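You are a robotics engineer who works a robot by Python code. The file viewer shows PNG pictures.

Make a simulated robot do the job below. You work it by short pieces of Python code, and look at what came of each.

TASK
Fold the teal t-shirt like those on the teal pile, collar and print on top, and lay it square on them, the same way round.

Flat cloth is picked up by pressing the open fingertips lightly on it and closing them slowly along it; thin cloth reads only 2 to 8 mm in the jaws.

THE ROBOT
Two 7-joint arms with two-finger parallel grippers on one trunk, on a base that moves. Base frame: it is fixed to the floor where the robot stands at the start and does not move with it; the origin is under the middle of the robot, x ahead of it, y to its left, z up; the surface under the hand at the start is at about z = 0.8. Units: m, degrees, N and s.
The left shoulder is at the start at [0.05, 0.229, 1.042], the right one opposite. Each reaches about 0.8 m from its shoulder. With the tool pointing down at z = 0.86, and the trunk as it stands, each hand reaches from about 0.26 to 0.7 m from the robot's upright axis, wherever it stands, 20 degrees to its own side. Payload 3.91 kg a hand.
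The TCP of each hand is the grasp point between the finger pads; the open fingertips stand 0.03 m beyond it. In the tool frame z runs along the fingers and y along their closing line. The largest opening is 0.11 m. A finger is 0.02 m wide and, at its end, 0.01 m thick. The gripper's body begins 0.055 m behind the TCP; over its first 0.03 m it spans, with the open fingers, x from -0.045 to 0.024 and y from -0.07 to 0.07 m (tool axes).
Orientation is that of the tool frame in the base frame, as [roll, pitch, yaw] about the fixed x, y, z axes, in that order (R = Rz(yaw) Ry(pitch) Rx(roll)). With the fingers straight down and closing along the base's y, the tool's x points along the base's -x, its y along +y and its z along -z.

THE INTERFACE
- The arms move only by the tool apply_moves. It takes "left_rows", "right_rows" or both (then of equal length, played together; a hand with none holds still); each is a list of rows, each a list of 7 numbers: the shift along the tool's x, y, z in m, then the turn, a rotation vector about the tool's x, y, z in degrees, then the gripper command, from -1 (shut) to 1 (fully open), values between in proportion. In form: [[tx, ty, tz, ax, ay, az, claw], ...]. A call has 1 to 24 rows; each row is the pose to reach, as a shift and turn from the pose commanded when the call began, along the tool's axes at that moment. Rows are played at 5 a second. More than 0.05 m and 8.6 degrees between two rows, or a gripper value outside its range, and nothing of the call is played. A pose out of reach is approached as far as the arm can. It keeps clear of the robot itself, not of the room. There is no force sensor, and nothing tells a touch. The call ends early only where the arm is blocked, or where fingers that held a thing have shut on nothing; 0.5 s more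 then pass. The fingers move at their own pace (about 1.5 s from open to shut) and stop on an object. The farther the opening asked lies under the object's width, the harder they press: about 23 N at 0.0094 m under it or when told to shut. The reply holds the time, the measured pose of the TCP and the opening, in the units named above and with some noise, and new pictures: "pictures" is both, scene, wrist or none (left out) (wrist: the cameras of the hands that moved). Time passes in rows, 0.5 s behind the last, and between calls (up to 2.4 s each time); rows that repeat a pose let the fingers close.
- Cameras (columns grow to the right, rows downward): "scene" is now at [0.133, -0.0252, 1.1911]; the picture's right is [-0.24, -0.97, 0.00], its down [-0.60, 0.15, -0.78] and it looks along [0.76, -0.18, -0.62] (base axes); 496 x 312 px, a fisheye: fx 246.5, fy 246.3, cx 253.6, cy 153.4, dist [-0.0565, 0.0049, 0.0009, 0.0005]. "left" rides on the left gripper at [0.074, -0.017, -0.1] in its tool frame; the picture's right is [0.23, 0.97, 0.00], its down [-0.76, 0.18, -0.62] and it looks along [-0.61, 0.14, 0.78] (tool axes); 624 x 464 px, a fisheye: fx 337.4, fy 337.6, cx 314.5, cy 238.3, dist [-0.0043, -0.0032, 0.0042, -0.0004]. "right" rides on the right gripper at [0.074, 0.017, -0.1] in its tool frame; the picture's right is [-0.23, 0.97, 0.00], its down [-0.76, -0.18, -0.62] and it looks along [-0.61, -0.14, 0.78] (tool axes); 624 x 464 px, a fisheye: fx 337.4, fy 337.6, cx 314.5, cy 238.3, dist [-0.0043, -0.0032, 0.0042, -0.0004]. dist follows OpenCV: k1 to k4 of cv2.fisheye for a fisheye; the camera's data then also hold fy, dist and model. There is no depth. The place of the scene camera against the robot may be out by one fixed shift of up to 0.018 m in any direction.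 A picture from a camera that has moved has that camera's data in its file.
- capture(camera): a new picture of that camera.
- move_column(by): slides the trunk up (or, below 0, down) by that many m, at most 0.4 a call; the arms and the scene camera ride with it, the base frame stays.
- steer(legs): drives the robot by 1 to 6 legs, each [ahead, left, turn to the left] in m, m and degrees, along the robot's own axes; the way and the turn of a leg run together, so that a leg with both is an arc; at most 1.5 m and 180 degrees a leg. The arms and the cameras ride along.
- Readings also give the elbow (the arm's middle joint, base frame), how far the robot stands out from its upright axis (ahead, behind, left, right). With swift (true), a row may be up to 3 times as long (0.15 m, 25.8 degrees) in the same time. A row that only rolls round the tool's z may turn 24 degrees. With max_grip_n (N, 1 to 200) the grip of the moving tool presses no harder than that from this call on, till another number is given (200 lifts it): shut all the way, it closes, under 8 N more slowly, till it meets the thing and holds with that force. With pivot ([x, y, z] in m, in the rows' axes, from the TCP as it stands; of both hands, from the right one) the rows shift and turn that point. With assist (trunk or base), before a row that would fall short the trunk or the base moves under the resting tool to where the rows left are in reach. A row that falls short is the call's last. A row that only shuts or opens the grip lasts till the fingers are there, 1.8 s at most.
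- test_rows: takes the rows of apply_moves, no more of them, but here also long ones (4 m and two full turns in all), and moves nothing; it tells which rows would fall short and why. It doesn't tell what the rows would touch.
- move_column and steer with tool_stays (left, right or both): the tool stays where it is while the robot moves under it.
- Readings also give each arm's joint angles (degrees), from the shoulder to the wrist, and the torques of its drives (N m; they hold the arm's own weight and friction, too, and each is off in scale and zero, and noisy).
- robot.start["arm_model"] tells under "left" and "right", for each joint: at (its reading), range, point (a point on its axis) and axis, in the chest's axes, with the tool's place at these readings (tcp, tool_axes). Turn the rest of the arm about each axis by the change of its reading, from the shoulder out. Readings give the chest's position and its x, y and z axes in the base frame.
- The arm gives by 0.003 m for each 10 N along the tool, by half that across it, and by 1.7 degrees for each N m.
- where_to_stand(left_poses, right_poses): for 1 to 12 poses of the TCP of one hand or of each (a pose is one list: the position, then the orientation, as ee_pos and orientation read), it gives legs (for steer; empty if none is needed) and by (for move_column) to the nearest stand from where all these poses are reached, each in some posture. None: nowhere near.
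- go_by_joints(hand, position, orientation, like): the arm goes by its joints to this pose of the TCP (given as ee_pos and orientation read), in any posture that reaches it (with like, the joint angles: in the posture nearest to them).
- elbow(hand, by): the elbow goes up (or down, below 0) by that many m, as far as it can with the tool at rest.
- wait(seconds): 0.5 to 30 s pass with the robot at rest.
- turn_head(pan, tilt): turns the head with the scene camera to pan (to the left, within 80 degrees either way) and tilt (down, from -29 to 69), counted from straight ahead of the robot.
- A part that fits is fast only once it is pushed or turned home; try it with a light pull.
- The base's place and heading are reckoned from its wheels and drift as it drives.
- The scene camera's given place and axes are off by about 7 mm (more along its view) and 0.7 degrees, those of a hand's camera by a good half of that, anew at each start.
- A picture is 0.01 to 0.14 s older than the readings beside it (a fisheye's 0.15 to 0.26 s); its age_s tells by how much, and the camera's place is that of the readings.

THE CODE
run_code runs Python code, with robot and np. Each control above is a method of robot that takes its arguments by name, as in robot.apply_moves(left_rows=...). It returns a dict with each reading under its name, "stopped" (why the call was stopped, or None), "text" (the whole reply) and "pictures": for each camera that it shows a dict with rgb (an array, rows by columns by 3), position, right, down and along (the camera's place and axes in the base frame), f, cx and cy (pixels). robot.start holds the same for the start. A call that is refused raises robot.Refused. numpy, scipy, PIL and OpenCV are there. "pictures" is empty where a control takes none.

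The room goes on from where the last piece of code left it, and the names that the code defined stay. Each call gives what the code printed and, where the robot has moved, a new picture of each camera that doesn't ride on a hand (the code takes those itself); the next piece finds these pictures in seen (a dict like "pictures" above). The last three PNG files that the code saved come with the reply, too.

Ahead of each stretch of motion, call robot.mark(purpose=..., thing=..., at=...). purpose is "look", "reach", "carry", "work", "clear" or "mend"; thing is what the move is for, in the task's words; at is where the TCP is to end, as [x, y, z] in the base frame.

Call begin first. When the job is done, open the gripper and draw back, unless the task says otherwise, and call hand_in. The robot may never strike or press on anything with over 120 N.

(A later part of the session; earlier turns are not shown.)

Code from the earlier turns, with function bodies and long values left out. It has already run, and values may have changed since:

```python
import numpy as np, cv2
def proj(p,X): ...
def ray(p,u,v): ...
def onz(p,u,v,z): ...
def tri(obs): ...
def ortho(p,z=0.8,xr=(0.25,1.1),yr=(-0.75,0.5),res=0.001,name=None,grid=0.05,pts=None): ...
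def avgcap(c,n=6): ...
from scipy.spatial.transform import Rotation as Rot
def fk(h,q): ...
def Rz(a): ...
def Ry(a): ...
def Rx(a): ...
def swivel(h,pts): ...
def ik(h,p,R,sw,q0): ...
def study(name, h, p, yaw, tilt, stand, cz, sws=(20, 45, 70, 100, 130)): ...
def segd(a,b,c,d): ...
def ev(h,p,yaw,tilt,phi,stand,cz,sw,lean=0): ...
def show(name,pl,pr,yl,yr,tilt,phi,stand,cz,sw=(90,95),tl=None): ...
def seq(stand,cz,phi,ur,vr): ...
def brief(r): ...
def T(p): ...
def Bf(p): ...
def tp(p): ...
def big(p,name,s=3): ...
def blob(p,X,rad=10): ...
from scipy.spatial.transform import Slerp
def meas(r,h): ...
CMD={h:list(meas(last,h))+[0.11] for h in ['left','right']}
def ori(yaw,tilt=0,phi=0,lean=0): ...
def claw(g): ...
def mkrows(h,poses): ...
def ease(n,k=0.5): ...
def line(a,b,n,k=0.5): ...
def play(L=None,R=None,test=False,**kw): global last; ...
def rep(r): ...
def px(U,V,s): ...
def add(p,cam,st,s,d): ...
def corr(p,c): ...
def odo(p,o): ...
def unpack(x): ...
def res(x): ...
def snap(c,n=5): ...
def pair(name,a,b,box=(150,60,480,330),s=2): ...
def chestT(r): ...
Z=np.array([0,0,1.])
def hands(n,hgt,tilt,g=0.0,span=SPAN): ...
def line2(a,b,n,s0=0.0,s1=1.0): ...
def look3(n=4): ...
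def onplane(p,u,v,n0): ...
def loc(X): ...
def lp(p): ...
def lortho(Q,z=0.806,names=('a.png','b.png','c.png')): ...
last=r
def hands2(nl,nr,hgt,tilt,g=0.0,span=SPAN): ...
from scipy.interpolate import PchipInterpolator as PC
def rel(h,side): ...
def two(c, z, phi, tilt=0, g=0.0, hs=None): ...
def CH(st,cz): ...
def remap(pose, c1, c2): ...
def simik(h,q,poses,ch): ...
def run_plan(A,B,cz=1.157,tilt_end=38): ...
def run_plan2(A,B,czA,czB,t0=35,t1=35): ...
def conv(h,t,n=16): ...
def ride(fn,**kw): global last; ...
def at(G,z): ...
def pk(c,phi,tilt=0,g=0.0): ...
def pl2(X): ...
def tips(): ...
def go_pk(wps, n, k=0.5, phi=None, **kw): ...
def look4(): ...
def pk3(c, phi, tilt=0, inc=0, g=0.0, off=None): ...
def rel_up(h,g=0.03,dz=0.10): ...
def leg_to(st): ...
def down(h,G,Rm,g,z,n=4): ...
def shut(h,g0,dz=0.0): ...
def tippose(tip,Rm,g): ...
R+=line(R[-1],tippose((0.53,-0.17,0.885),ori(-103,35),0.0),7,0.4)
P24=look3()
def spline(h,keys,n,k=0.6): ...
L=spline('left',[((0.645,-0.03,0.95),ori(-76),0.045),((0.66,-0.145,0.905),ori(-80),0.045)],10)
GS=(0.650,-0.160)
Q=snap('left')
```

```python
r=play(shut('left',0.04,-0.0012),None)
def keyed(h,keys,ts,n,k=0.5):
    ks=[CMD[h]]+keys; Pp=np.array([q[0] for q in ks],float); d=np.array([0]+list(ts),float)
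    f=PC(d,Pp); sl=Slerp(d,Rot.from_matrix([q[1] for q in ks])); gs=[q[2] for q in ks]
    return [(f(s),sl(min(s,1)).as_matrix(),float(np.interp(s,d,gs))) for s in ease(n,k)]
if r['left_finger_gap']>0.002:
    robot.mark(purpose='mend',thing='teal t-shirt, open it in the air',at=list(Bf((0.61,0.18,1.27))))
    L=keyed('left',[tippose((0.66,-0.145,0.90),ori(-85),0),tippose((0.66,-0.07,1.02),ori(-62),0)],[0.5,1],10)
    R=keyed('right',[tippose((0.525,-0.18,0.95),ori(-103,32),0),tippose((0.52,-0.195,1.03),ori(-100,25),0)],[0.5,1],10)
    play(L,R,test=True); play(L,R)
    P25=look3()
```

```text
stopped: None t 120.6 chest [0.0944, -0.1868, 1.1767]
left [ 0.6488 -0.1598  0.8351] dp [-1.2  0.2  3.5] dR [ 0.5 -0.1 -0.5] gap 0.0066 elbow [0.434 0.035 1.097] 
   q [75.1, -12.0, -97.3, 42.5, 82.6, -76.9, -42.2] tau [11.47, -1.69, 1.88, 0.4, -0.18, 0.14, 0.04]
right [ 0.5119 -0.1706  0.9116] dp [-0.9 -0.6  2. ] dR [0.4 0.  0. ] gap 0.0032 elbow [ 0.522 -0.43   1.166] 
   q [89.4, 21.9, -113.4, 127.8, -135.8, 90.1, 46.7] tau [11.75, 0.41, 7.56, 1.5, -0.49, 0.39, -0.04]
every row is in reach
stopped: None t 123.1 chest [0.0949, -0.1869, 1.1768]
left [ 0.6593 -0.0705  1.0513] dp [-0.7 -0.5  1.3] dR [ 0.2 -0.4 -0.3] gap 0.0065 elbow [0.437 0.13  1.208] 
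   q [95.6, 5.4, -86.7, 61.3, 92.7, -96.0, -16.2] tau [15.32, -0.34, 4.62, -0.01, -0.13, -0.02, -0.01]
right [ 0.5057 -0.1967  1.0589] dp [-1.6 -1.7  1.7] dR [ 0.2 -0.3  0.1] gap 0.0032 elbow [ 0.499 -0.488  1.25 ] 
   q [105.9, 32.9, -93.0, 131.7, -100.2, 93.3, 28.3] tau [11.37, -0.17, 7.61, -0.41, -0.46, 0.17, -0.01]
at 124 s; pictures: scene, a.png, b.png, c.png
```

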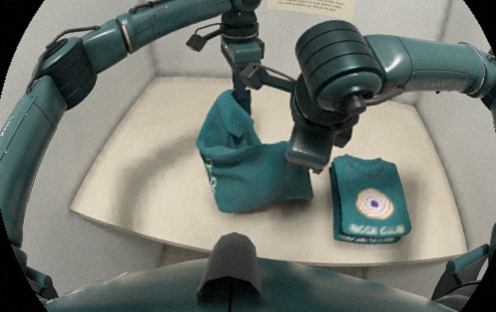

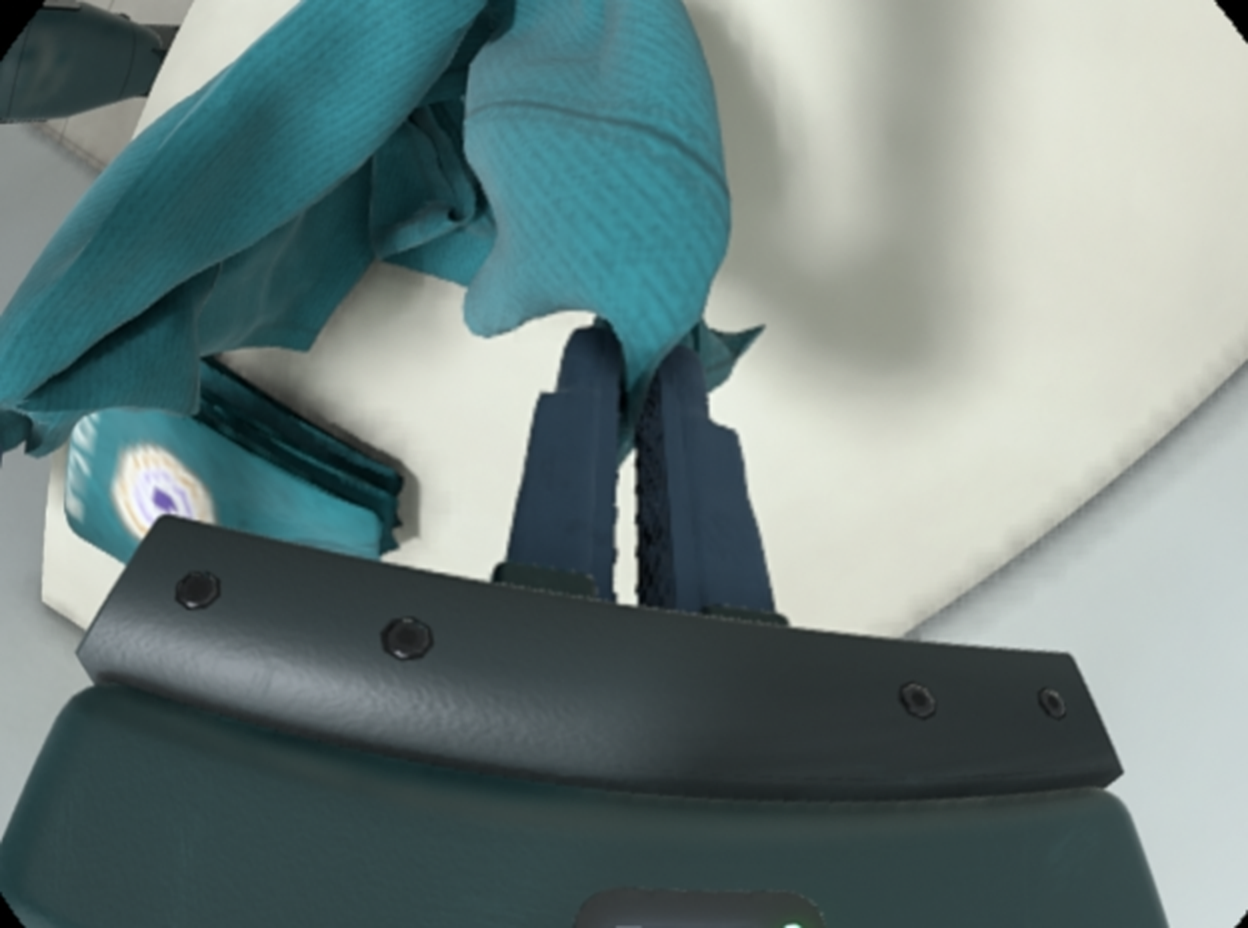

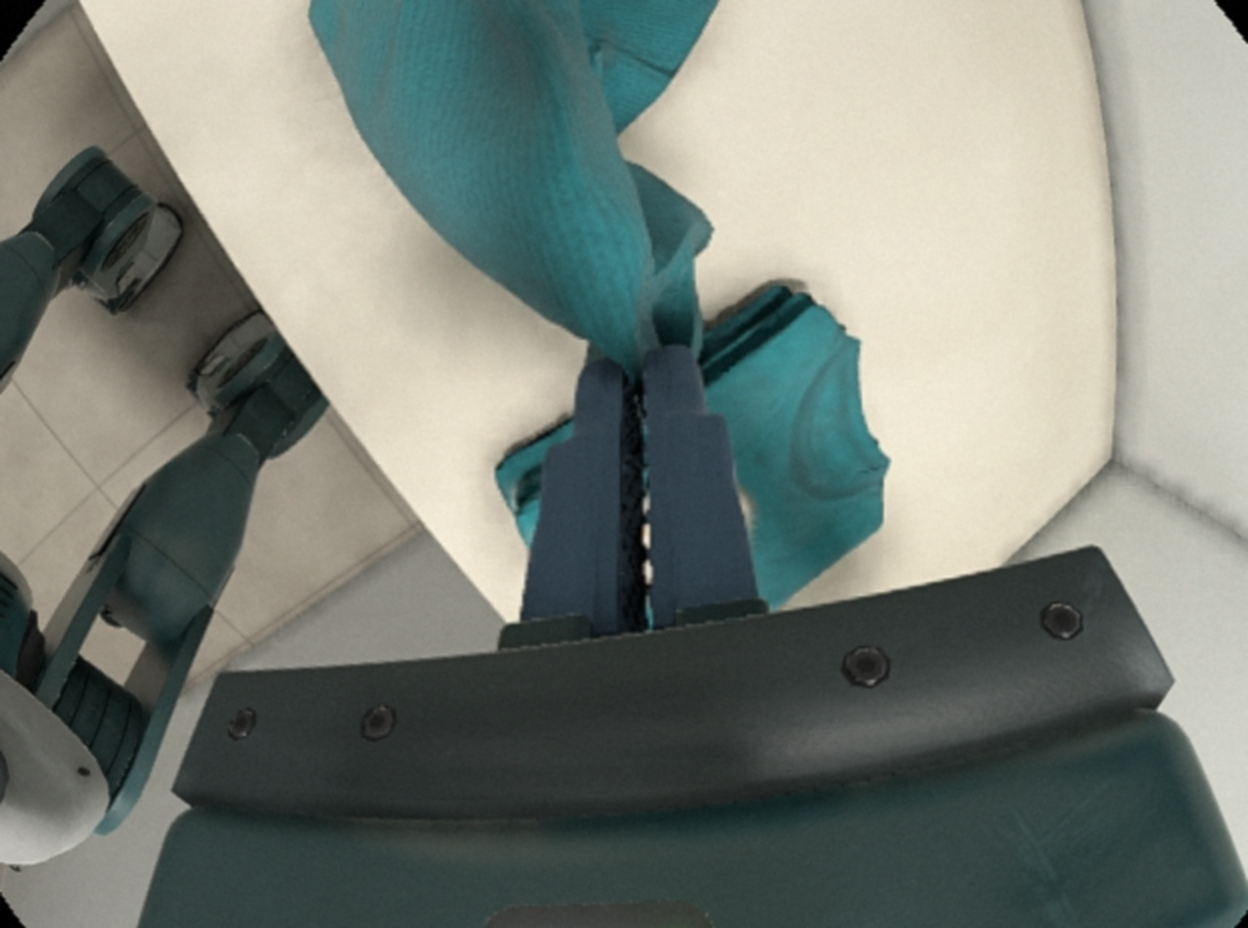

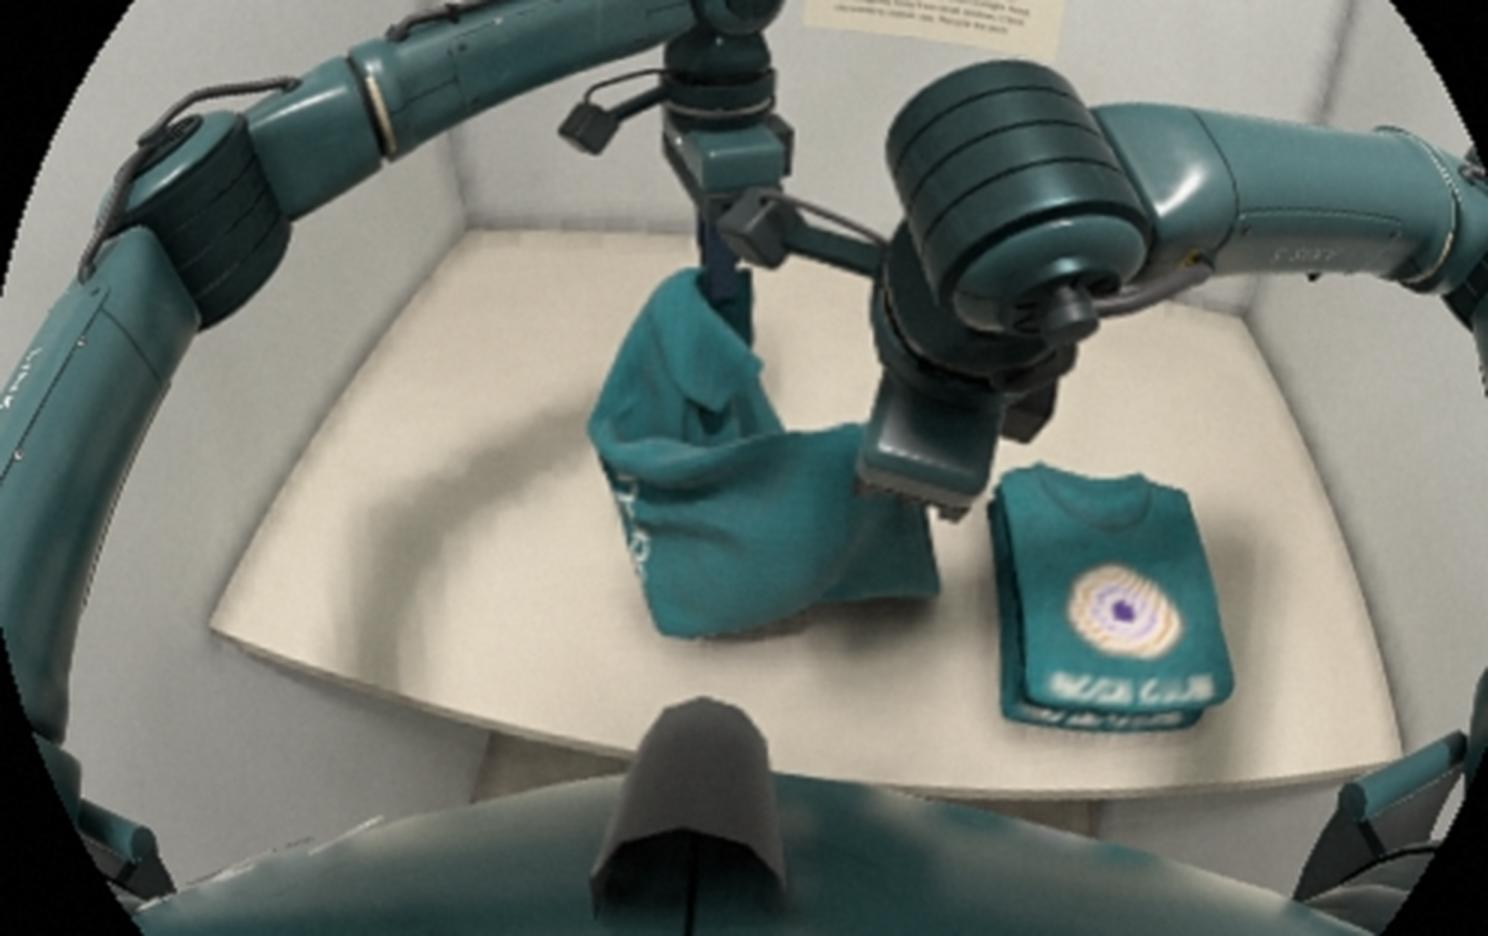

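```python
L=keyed('left',[tippose((0.655,0.04,1.09),ori(12),0),tippose((0.615,0.16,1.145),ori(85),0)],[0.5,1],22,0.3)
R=keyed('right',[tippose((0.535,-0.205,1.09),ori(-98,17),0),tippose((0.56,-0.21,1.12),ori(-97,10),0)],[0.5,1],22,0.3)
play(L,R,test=True)
for h,ps in [('left',L),('right',R)]:
    for q,E,sw,e in simik(h,last[h+'_joint angles'],ps,chestT(last))[1::5]: print(h,q.round(0),E.round(3),round(sw),round(e,4))
play(L,R)
ride(robot.move_column,by=0.10)
P26=look3()
```

```text
every row is in reach
left [ 96.   7. -86.  62.  94. -97.  -7.] [0.434 0.14  1.213] 89 0.0001
left [ 100.   14.  -86.   64.   95. -100.   23.] [0.422 0.172 1.229] 89 0.0001
left [ 103.   20.  -86.   65.   97. -103.   55.] [0.405 0.205 1.245] 89 0.0002
left [ 106.   28.  -86.   67.   99. -106.   87.] [0.379 0.241 1.258] 88 0.0002
left [ 109.   35.  -87.   69.  100. -109.  112.] [0.353 0.269 1.265] 87 0.0001
right [107.  33. -92. 130. -98.  93.  26.] [ 0.497 -0.49   1.253] 99 0.0002
right [109.  35. -88. 126. -90.  95.  19.] [ 0.491 -0.5    1.263] 98 0.0
right [110.  36. -86. 120. -84.  97.  12.] [ 0.487 -0.504  1.269] 96 0.0001
right [111.  36. -85. 114. -80.  99.   6.] [ 0.486 -0.504  1.272] 94 0.0001
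right [111.  35. -84. 109. -78. 100.   2.] [ 0.487 -0.502  1.272] 93 0.0
stopped: None t 128.5 chest [0.0947, -0.1869, 1.1776]
left [0.6146 0.1585 1.1774] dp [-0.4 -1.5  2.4] dR [ 0.7 -0.2 -0.1] gap 0.006 elbow [0.35  0.268 1.277] 
   q [112.0, 34.7, -91.3, 69.8, 102.7, -106.8, 111.4] tau [13.91, -2.13, 4.87, -0.87, -0.1, -0.06, 0.07]
right [ 0.5539 -0.2114  1.1507] dp [-0.9 -1.4  1.2] dR [ 0.2 -0.2 -0. ] gap 0.0032 elbow [ 0.487 -0.503  1.271] 
   q [110.2, 35.7, -83.3, 109.4, -78.3, 100.6, 2.1] tau [12.58, -0.22, 8.49, -0.94, -0.24, -0.08, -0.01]
stopped: None t 130.4 chest [0.0952, -0.1868, 1.2749]
left [0.6147 0.1582 1.2767] dp [-0.8 -1.9  4.6] dR [ 0.7 -0.1 -0.2] gap 0.006 elbow [0.35  0.267 1.376] 
   q [112.5, 34.5, -91.8, 69.5, 103.2, -106.8, 111.2] tau [14.4, -2.53, 4.88, -1.44, -0.06, -0.01, 0.05]
right [ 0.5538 -0.2115  1.2504] dp [-1.4 -1.7  3.7] dR [ 0.2 -0.2 -0. ] gap 0.0032 elbow [ 0.485 -0.503  1.373] 
   q [111.5, 35.8, -84.4, 109.3, -77.5, 100.0, 1.8] tau [12.87, -0.85, 9.0, -1.3, -0.12, 0.03, -0.1]
stand [ 0.126 -0.167  1.275] 10.1
at 131 s; pictures: scene, a.png, b.png, c.png
```

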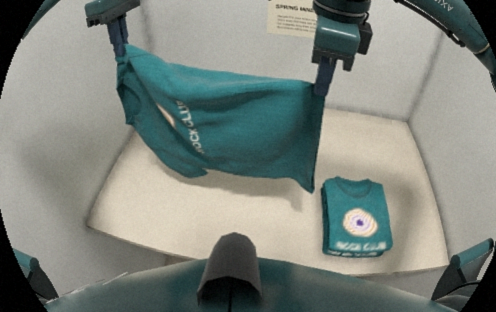

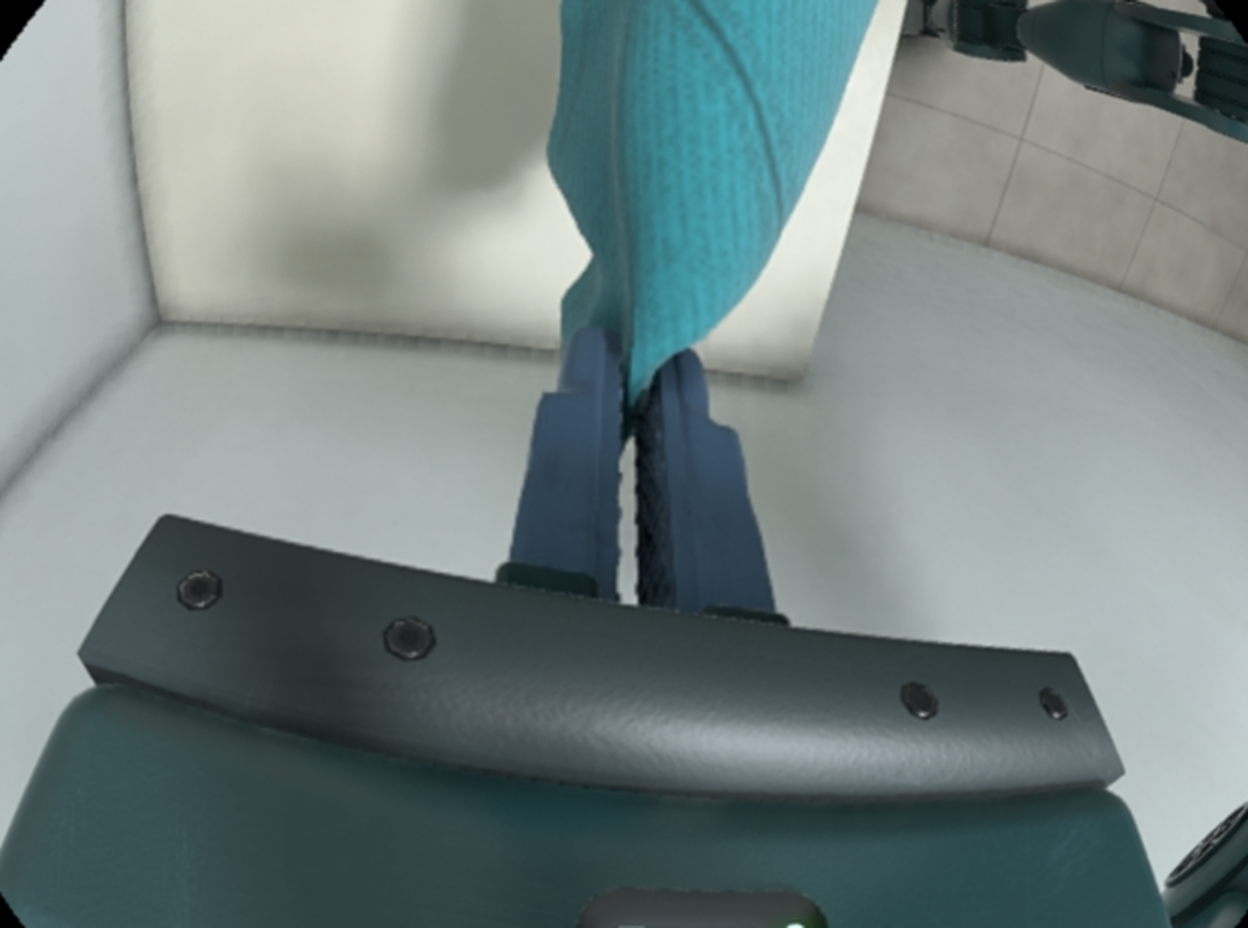

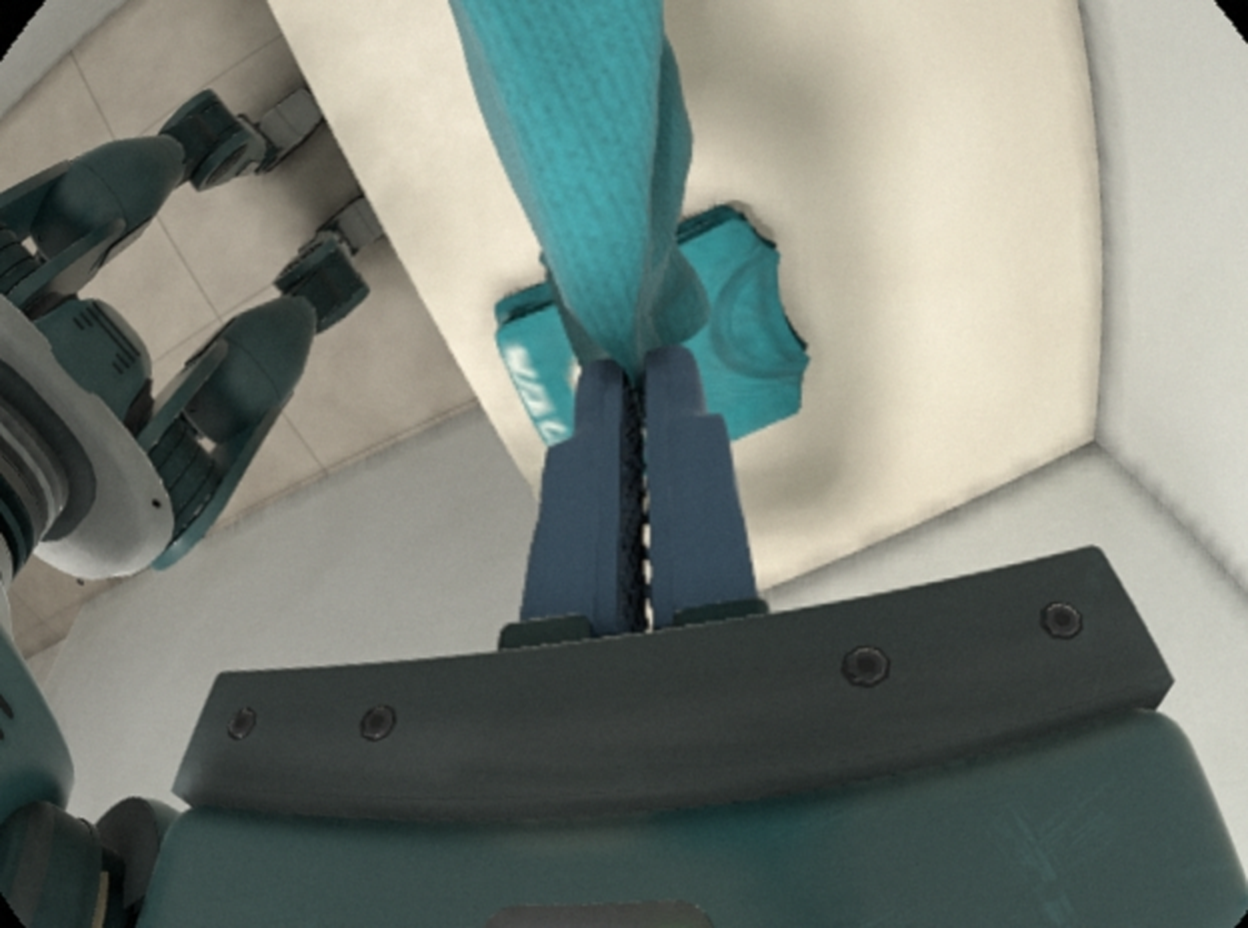

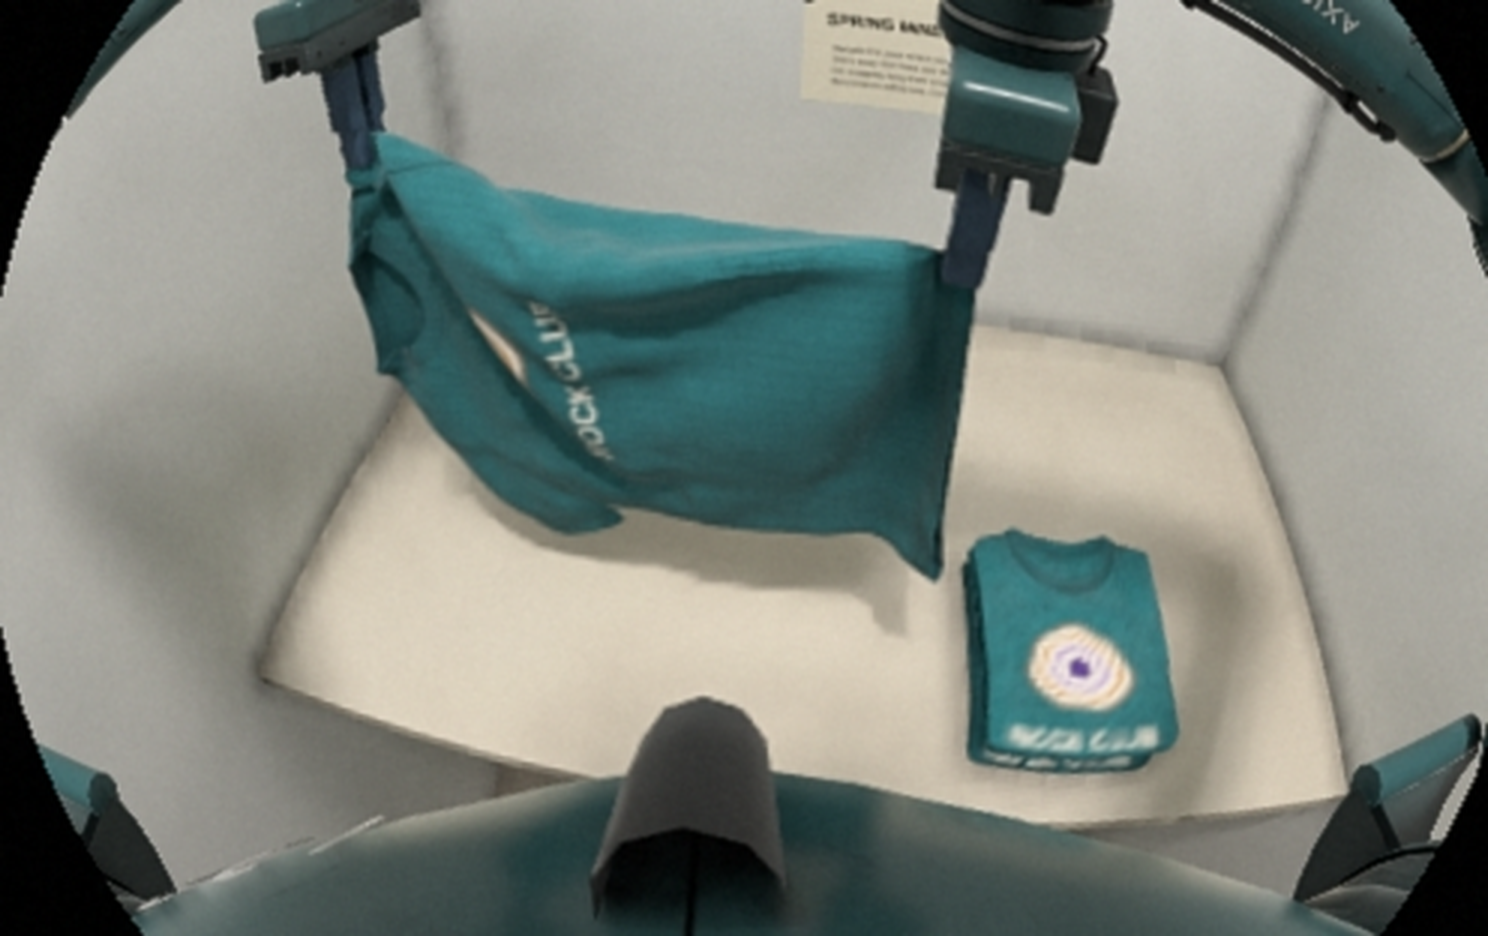

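```python
def sh(h,d,g=None): p,Rm,g0=CMD[h]; return (p+np.array(d,float),Rm,g0 if g is None else g)
play(line(CMD['left'],sh('left',(0.005,0.03,-0.012)),6,0.7),line(CMD['right'],sh('right',(0,-0.015,0.0)),6,0.7))
P27=look3()
```

```text
stopped: None t 133.0 chest [0.0949, -0.1868, 1.275]
left [0.6195 0.1881 1.2657] dp [-0.9 -2.   5.6] dR [ 0.6 -0.2 -0.3] gap 0.006 elbow [0.345 0.275 1.368] 
   q [111.1, 36.4, -92.1, 67.1, 101.2, -106.2, 106.5] tau [13.47, -0.89, 4.4, -1.47, -0.47, 0.05, 0.01]
right [ 0.5532 -0.2262  1.2507] dp [-2.1 -1.4  4. ] dR [ 0.3 -0.2  0.1] gap 0.0032 elbow [ 0.479 -0.517  1.37 ] 
   q [111.4, 38.5, -84.0, 110.9, -77.4, 100.3, 0.8] tau [12.13, 0.64, 8.27, -1.0, -0.14, 0.44, -0.1]
at 134 s; pictures: scene, a.png, b.png, c.png
```

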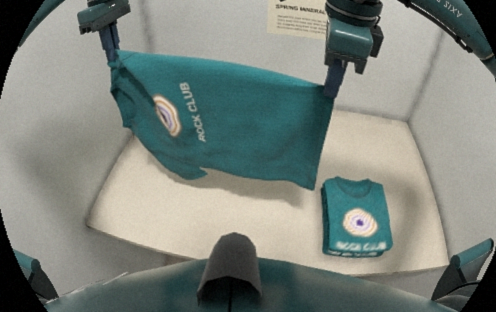

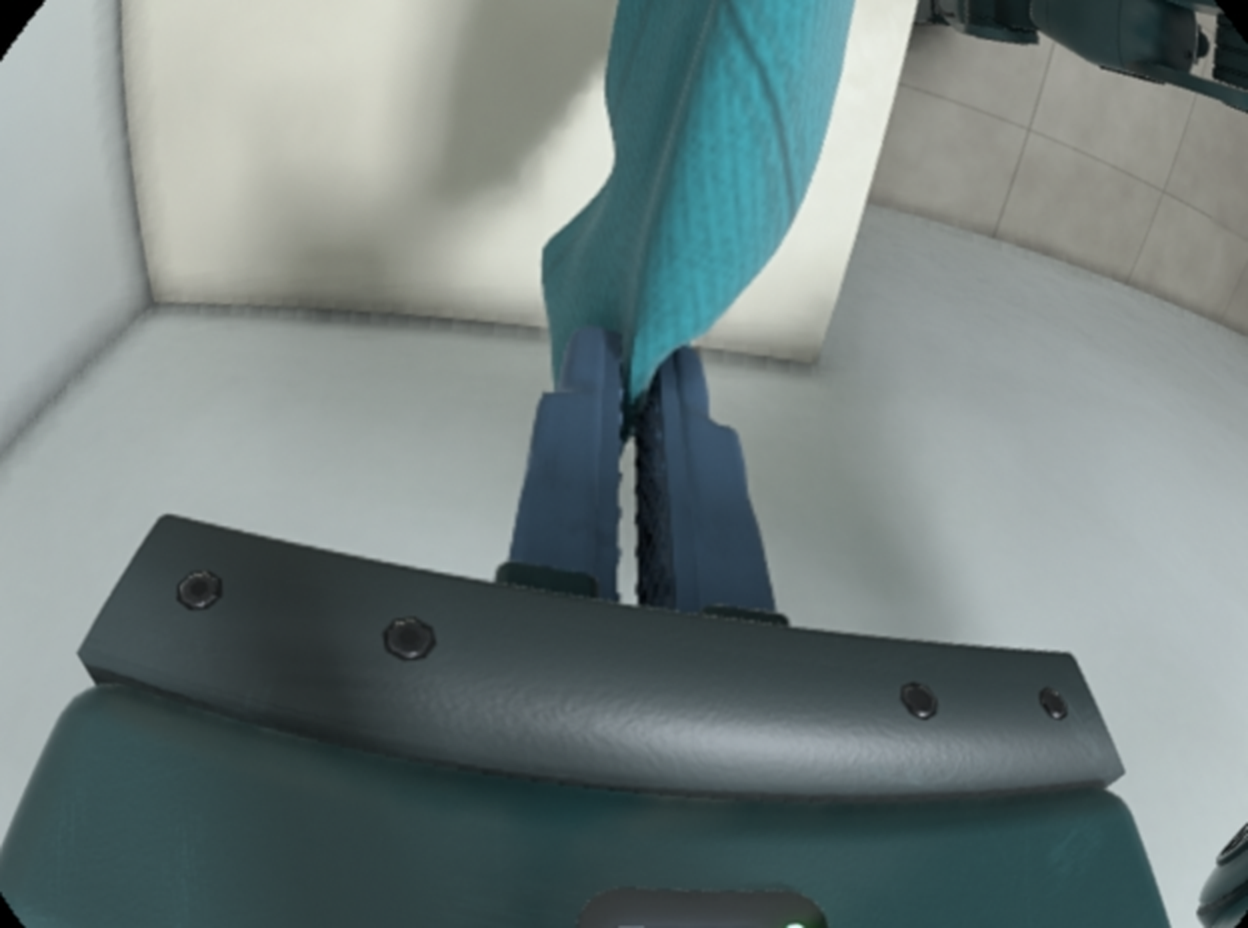

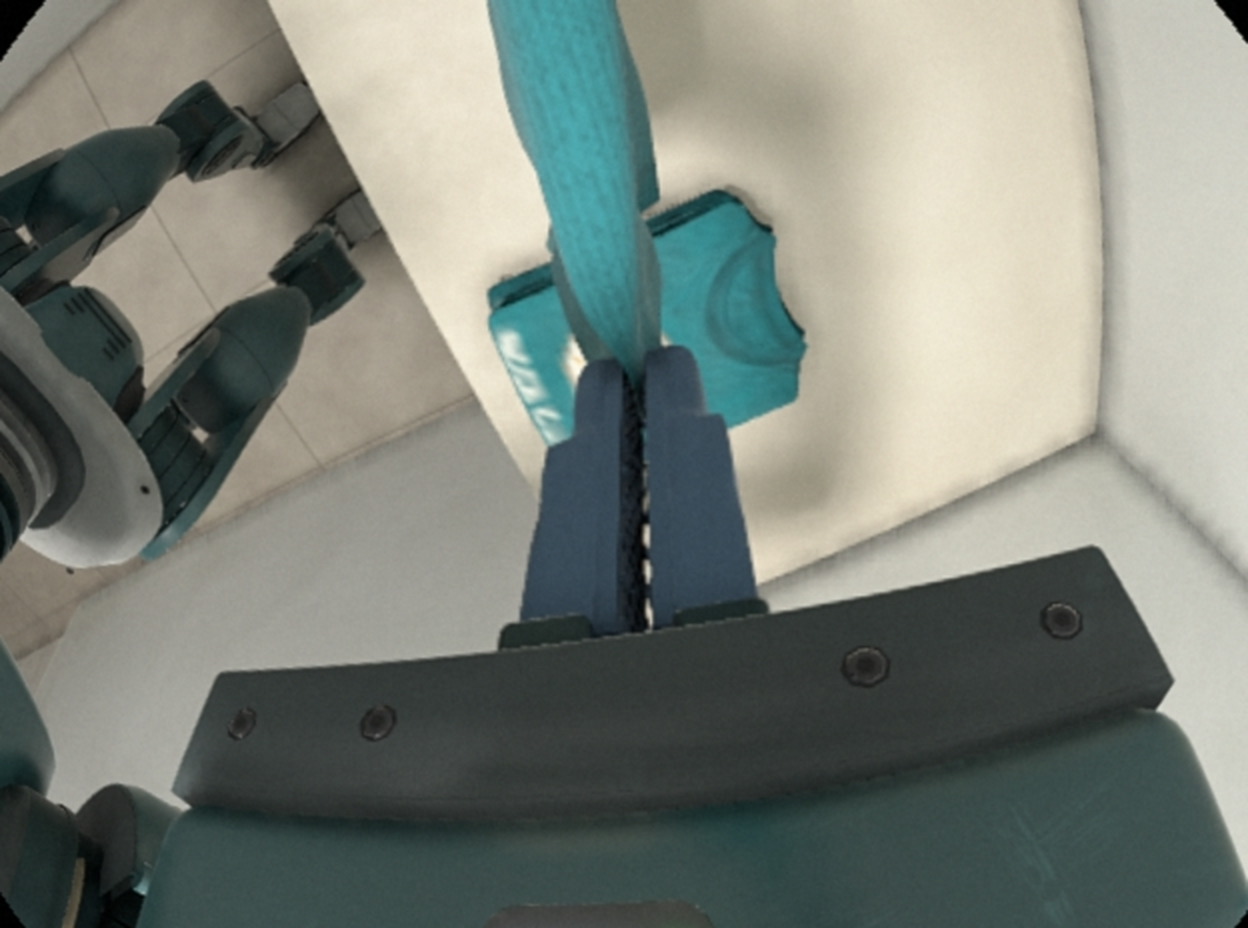

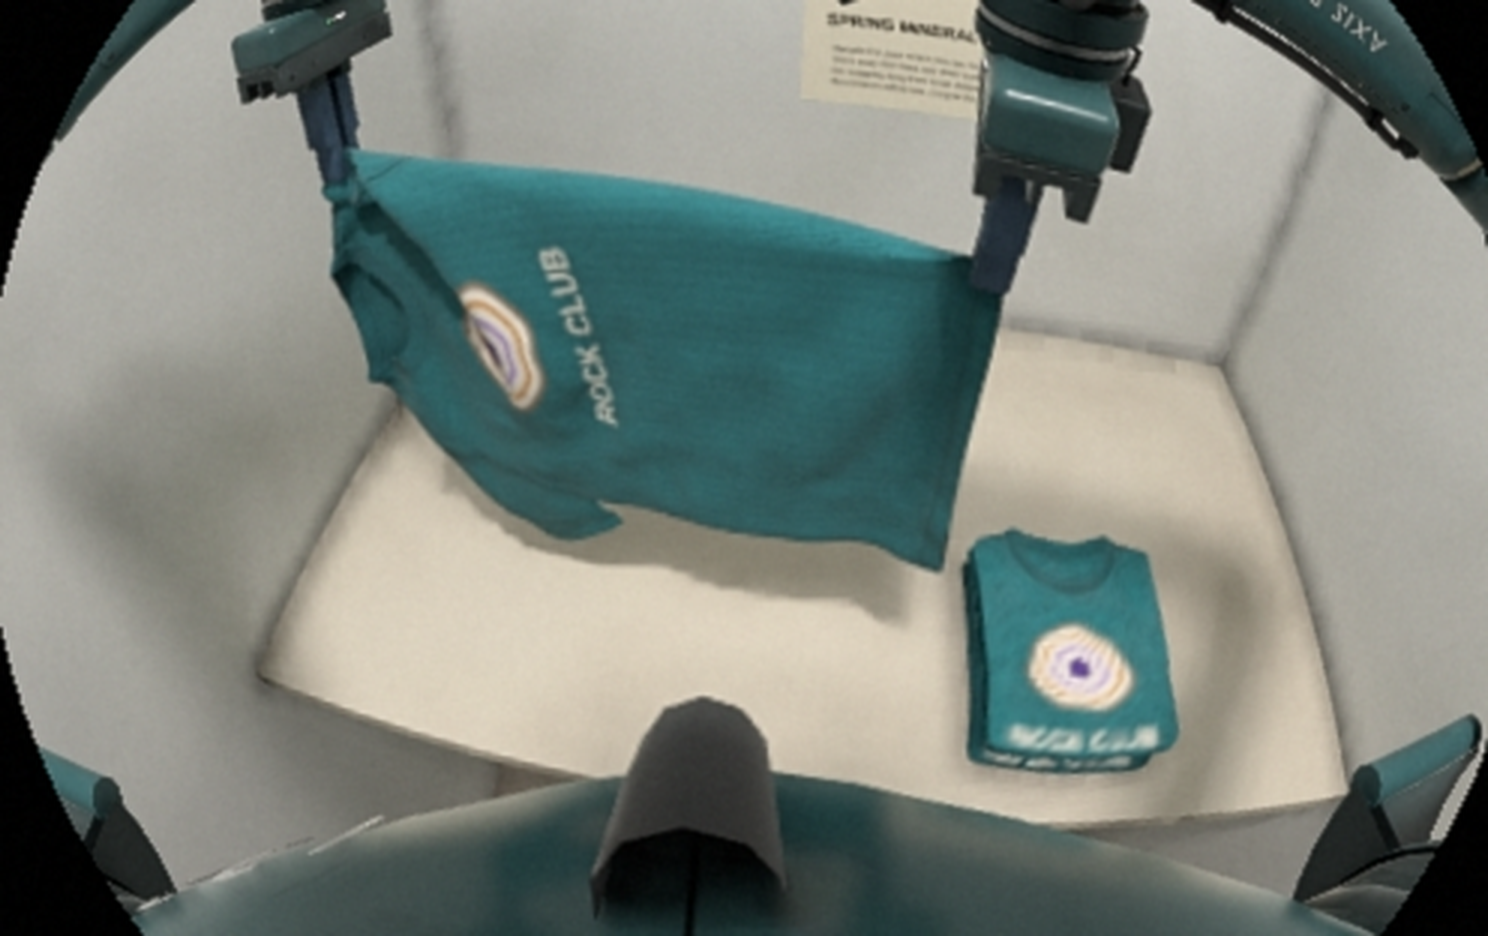

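```python
def tipof(h): return CMD[h][0]+0.03*CMD[h][1][:,2]
tl,tr=tipof('left'),tipof('right'); print(tl,tr,np.linalg.norm(tl-tr))
def vplane(p,tl,tr,name):
    a=(tl-tr)*[1,1,0]; a/=np.linalg.norm(a); n=np.array([a[1],-a[0],0]); A=np.array([Z,a,-n])
    q=dict(p); q['position']=A@(p['position']-tl*[1,1,0])
    for k in ['right','down','along']: q[k]=A@p[k]
    ortho(q,z=0.0,xr=(0.78,1.3),yr=(-0.5,0.1),res=0.0006,grid=0.02,name=name)
vplane(P27['scene'],tl,tr,'a.png')
```

```text
[0.62046778 0.19018518 1.23013822] [ 0.5604601  -0.22481791  1.21717398] 0.41951943959381877
at 134 s; pictures: a.png
```

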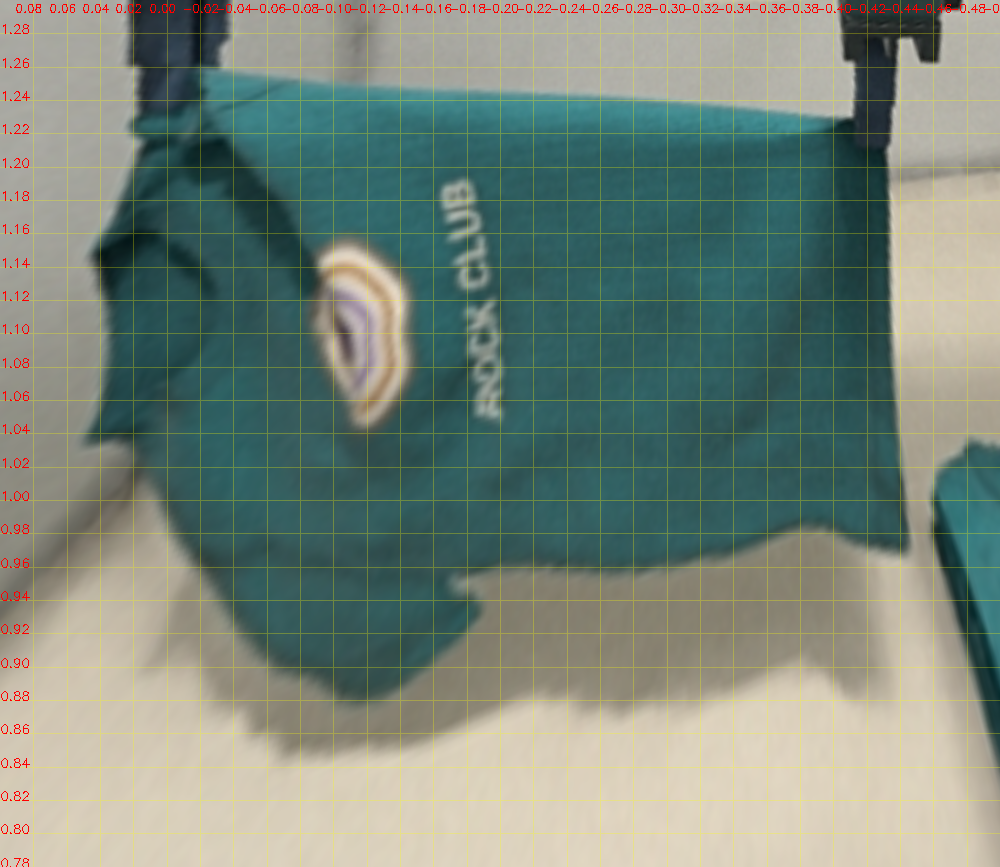

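```python
def lay_path(keys,n,k=0.4):
    # keys: left u, left tip height, tilt ; right hand follows along a line turned by 3 degrees
    L=[];R=[]
    K=np.array(keys,float); d=np.r_[0,np.cumsum(np.linalg.norm(np.diff(K[:,:2],axis=0),axis=1))]; f=PC(d/d[-1],K)
    for s in ease(n,k):
        u,h,t,du,dh=f(s); dv=np.sqrt(0.415**2-du**2-dh**2)
        L.append(tippose((u,0.19,0.803+h),ori(90,t),0)); R.append(tippose((u-du,0.19-dv,0.803+h-dh),ori(-90,t),0))
    return L,R
st=lay_path([[0.62,0.43,0,0.06,0.013],[0.44,0.43,-5,0.0,0.045]],2)
S1L=line(CMD['left'],st[0][-1],8,0.7); S1R=line(CMD['right'],st[1][-1],8,0.7)
S2L,S2R=lay_path([[0.44,0.43,-5,0,0.045],[0.47,0.385,-3,0,0.045],[0.62,0.255,15,0.0,0.045],[0.76,0.13,36,0.01,0.04],[0.82,0.06,44,0.04,0.02]],20)
ch=chestT(last)
for sw in (88,115,130):
    q0,e,pts=ik('left',ch[1].T@(CMD['left'][0]-ch[0]),ch[1].T@CMD['left'][1],sw,np.array(last['left_joint angles']))
    print(sw,q0.round(0),e,(ch[1]@pts[3]+ch[0]).round(3))
    for q,E,s_,e in simik('left',q0,S1L+S2L,ch)[3::4]: print('   ',q.round(0),E.round(3),round(s_),round(e,4))
for q,E,s_,e in simik('right',last['right_joint angles'],S1R+S2R,ch)[3::4]: print('R  ',q.round(0),E.round(3),round(s_),round(e,4))
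```

```text
88 [ 109.   37.  -89.   67.   99. -107.  107.] 2.6005794517154183e-10 [0.347 0.277 1.359]
    [ 111.   50.  -87.   90.  105. -111.  120.] [0.29  0.325 1.352] 86 0.0
    [ 119.   62.  -92.  108.  114. -112.  130.] [0.227 0.353 1.352] 86 0.0
    [ 111.   60.  -96.  107.  104. -100.  127.] [0.247 0.351 1.333] 90 0.0
    [101.  55. -99.  99.  91. -81. 124.] [0.282 0.338 1.309] 95 0.0
    [  89.   46. -101.   85.   78.  -58.  124.] [0.323 0.314 1.269] 98 0.0
    [  78.   34. -101.   63.   68.  -36.  123.] [0.364 0.268 1.214] 101 0.0
    [ 66.  16. -94.  27.  84. -21.  96.] [0.396 0.181 1.151] 95 0.0001
115 [ 126.   33. -122.   67.  121.  -93.  101.] 9.413857933978556e-10 [0.329 0.258 1.425]
    [ 136.   46. -124.   90.  121.  -94.  113.] [0.262 0.303 1.431] 110 0.0
    [ 146.   58. -126.  108.  122.  -99.  123.] [0.199 0.336 1.416] 103 0.0
    [ 136.   55. -128.  107.  114.  -86.  122.] [0.231 0.333 1.403] 109 0.0
    [ 123.   48. -129.   99.  104.  -66.  122.] [0.282 0.318 1.382] 114 0.0
    [ 107.   40. -130.   85.   93.  -43.  125.] [0.339 0.293 1.337] 120 0.0
    [  91.   29. -129.   63.   83.  -23.  130.] [0.386 0.249 1.266] 125 0.0
    [  70.   15. -112.   27.  102.  -17.   95.] [0.403 0.178 1.164] 113 0.0
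130 [ 133.   28. -138.   67.  134.  -86.   96.] 2.3489732182238534e-15 [0.323 0.234 1.456]
    [ 146.   38. -142.   90.  132.  -85.  106.] [0.252 0.273 1.475] 126 0.0
    [ 158.   50. -144.  108.  129.  -90.  117.] [0.184 0.311 1.461] 117 0.0
    [ 146.   48. -144.  107.  122.  -77.  117.] [0.226 0.309 1.446] 121 0.0
    [ 131.   42. -143.   99.  113.  -57.  118.] [0.286 0.296 1.42 ] 126 0.0
    [ 114.   34. -143.   85.  103.  -35.  124.] [0.349 0.27  1.37 ] 133 0.0
    [  96.   24. -143.   63.   95.  -16.  130.] [0.399 0.229 1.29 ] 139 0.0001
    [  71.   14. -119.   27.  109.  -15.   93.] [0.406 0.176 1.169] 119 0.0
R   [110.  39. -83. 118. -70. 100.   5.] [ 0.481 -0.519  1.363] 93 0.0
R   [108.  39. -81. 124. -62.  98.   9.] [ 0.484 -0.518  1.356] 93 0.0001
R   [101.  40. -88. 122. -78.  93.   3.] [ 0.49  -0.523  1.321] 93 0.0
R   [ 93.  39. -96. 114. -99.  84.  -5.] [ 0.495 -0.518  1.288] 95 0.0
R   [  85.   35. -104.  100. -122.   71.   -6.] [ 0.503 -0.499  1.248] 98 0.0
R   [  76.   29. -108.   82. -142.   57.   -0.] [ 0.505 -0.466  1.199] 101 0.0
R   [  69.   24. -109.   71. -156.   50.    7.] [ 0.499 -0.442  1.163] 102 0.0
at 134 s; pictures: none, as the robot has not moved
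```

```python
r=robot.elbow(hand='left',by=0.09); last=r; rep(r)
st=lay_path([[0.62,0.43,0,0.06,0.013],[0.47,0.425,-5,0.0,0.045]],2)
S1L=line(CMD['left'],st[0][-1],7,0.7); S1R=line(CMD['right'],st[1][-1],7,0.7)
S2L,S2R=lay_path([[0.47,0.425,-5,0,0.045],[0.505,0.385,-2,0,0.045],[0.64,0.262,17,0.0,0.045],[0.76,0.145,37,0.005,0.042],[0.825,0.075,46,0.025,0.03]],20)
o_=simik('left',last['left_joint angles'],S1L+S2L,chestT(last)); print(max(q[1][1] for q in o_),max(q[3] for q in o_))
robot.mark(purpose='mend',thing='teal t-shirt, lay it flat again',at=list(Bf(S2L[-1][0])))
if max(q[1][1] for q in o_)<0.315:
    play(S1L,S1R)
    play(S2L,S2R,test=True)
    play(S2L,S2R)
    P28=look3()
    ortho(P28['scene'],z=0.807,xr=(0.38,0.95),yr=(-0.36,0.34),res=0.0006,grid=0.02,name='a.png')
```

```text
stopped: None t 135.3 chest [0.0949, -0.1871, 1.2764]
left [0.6193 0.1872 1.2656] dp [-1.2 -3.   5.5] dR [ 0.6 -0.1 -0.1] gap 0.006 elbow [0.323 0.237 1.456] 
   q [132.7, 28.3, -135.5, 67.3, 131.3, -87.5, 97.5] tau [13.63, -2.6, 2.94, -4.41, -0.42, 0.11, 0.03]
right [ 0.5532 -0.2266  1.2505] dp [-2.  -1.8  3.8] dR [ 0.3 -0.2 -0. ] gap 0.0032 elbow [ 0.479 -0.518  1.371] 
   q [111.3, 38.5, -84.1, 111.0, -77.5, 100.2, 0.8] tau [12.36, -0.07, 8.38, -1.3, -0.14, 0.4, -0.08]
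0.30051772315341907 0.00013475324391795903
stopped: None t 137.3 chest [0.0952, -0.1867, 1.2769]
left [0.4715 0.1892 1.2628] dp [-1.1 -0.8  4.9] dR [ 0.3 -0.2 -0.2] gap 0.006 elbow [0.221 0.325 1.425] 
   q [141.9, 53.6, -124.9, 102.8, 121.7, -97.6, 120.8] tau [8.97, -5.71, 4.91, -3.13, -0.1, -0.2, -0.04]
right [ 0.471  -0.2236  1.2166] dp [-1.6 -1.1  3.7] dR [ 0.1 -0.2  0.2] gap 0.0031 elbow [ 0.485 -0.52   1.351] 
   q [106.4, 39.2, -82.0, 119.8, -64.7, 98.8, 3.8] tau [11.07, 0.51, 7.87, -0.7, 0.06, 0.28, -0.07]
every row is in reach
stopped: None t 142.7 chest [0.0951, -0.1868, 1.2764]
left [0.8035 0.1899 0.9049] dp [ 0.1 -0.1  6.1] dR [ 0.3 -0.2 -0.3] gap 0.0056 elbow [0.401 0.193 1.178] 
   q [72.4, 17.8, -112.4, 33.1, 91.1, -15.2, 105.9] tau [16.66, 0.89, 2.51, -1.71, -0.06, 0.77, -0.01]
right [ 0.7787 -0.2229  0.8747] dp [0.3 0.3 5.9] dR [ 0.4 -0.1  0.3] gap 0.0029 elbow [ 0.5   -0.438  1.163] 
   q [68.3, 22.9, -107.2, 67.5, -157.1, 48.4, 5.9] tau [15.9, 1.87, 7.34, 0.56, -0.42, 0.12, -0.06]
at 143 s; pictures: scene, b.png, c.png, a.png
```

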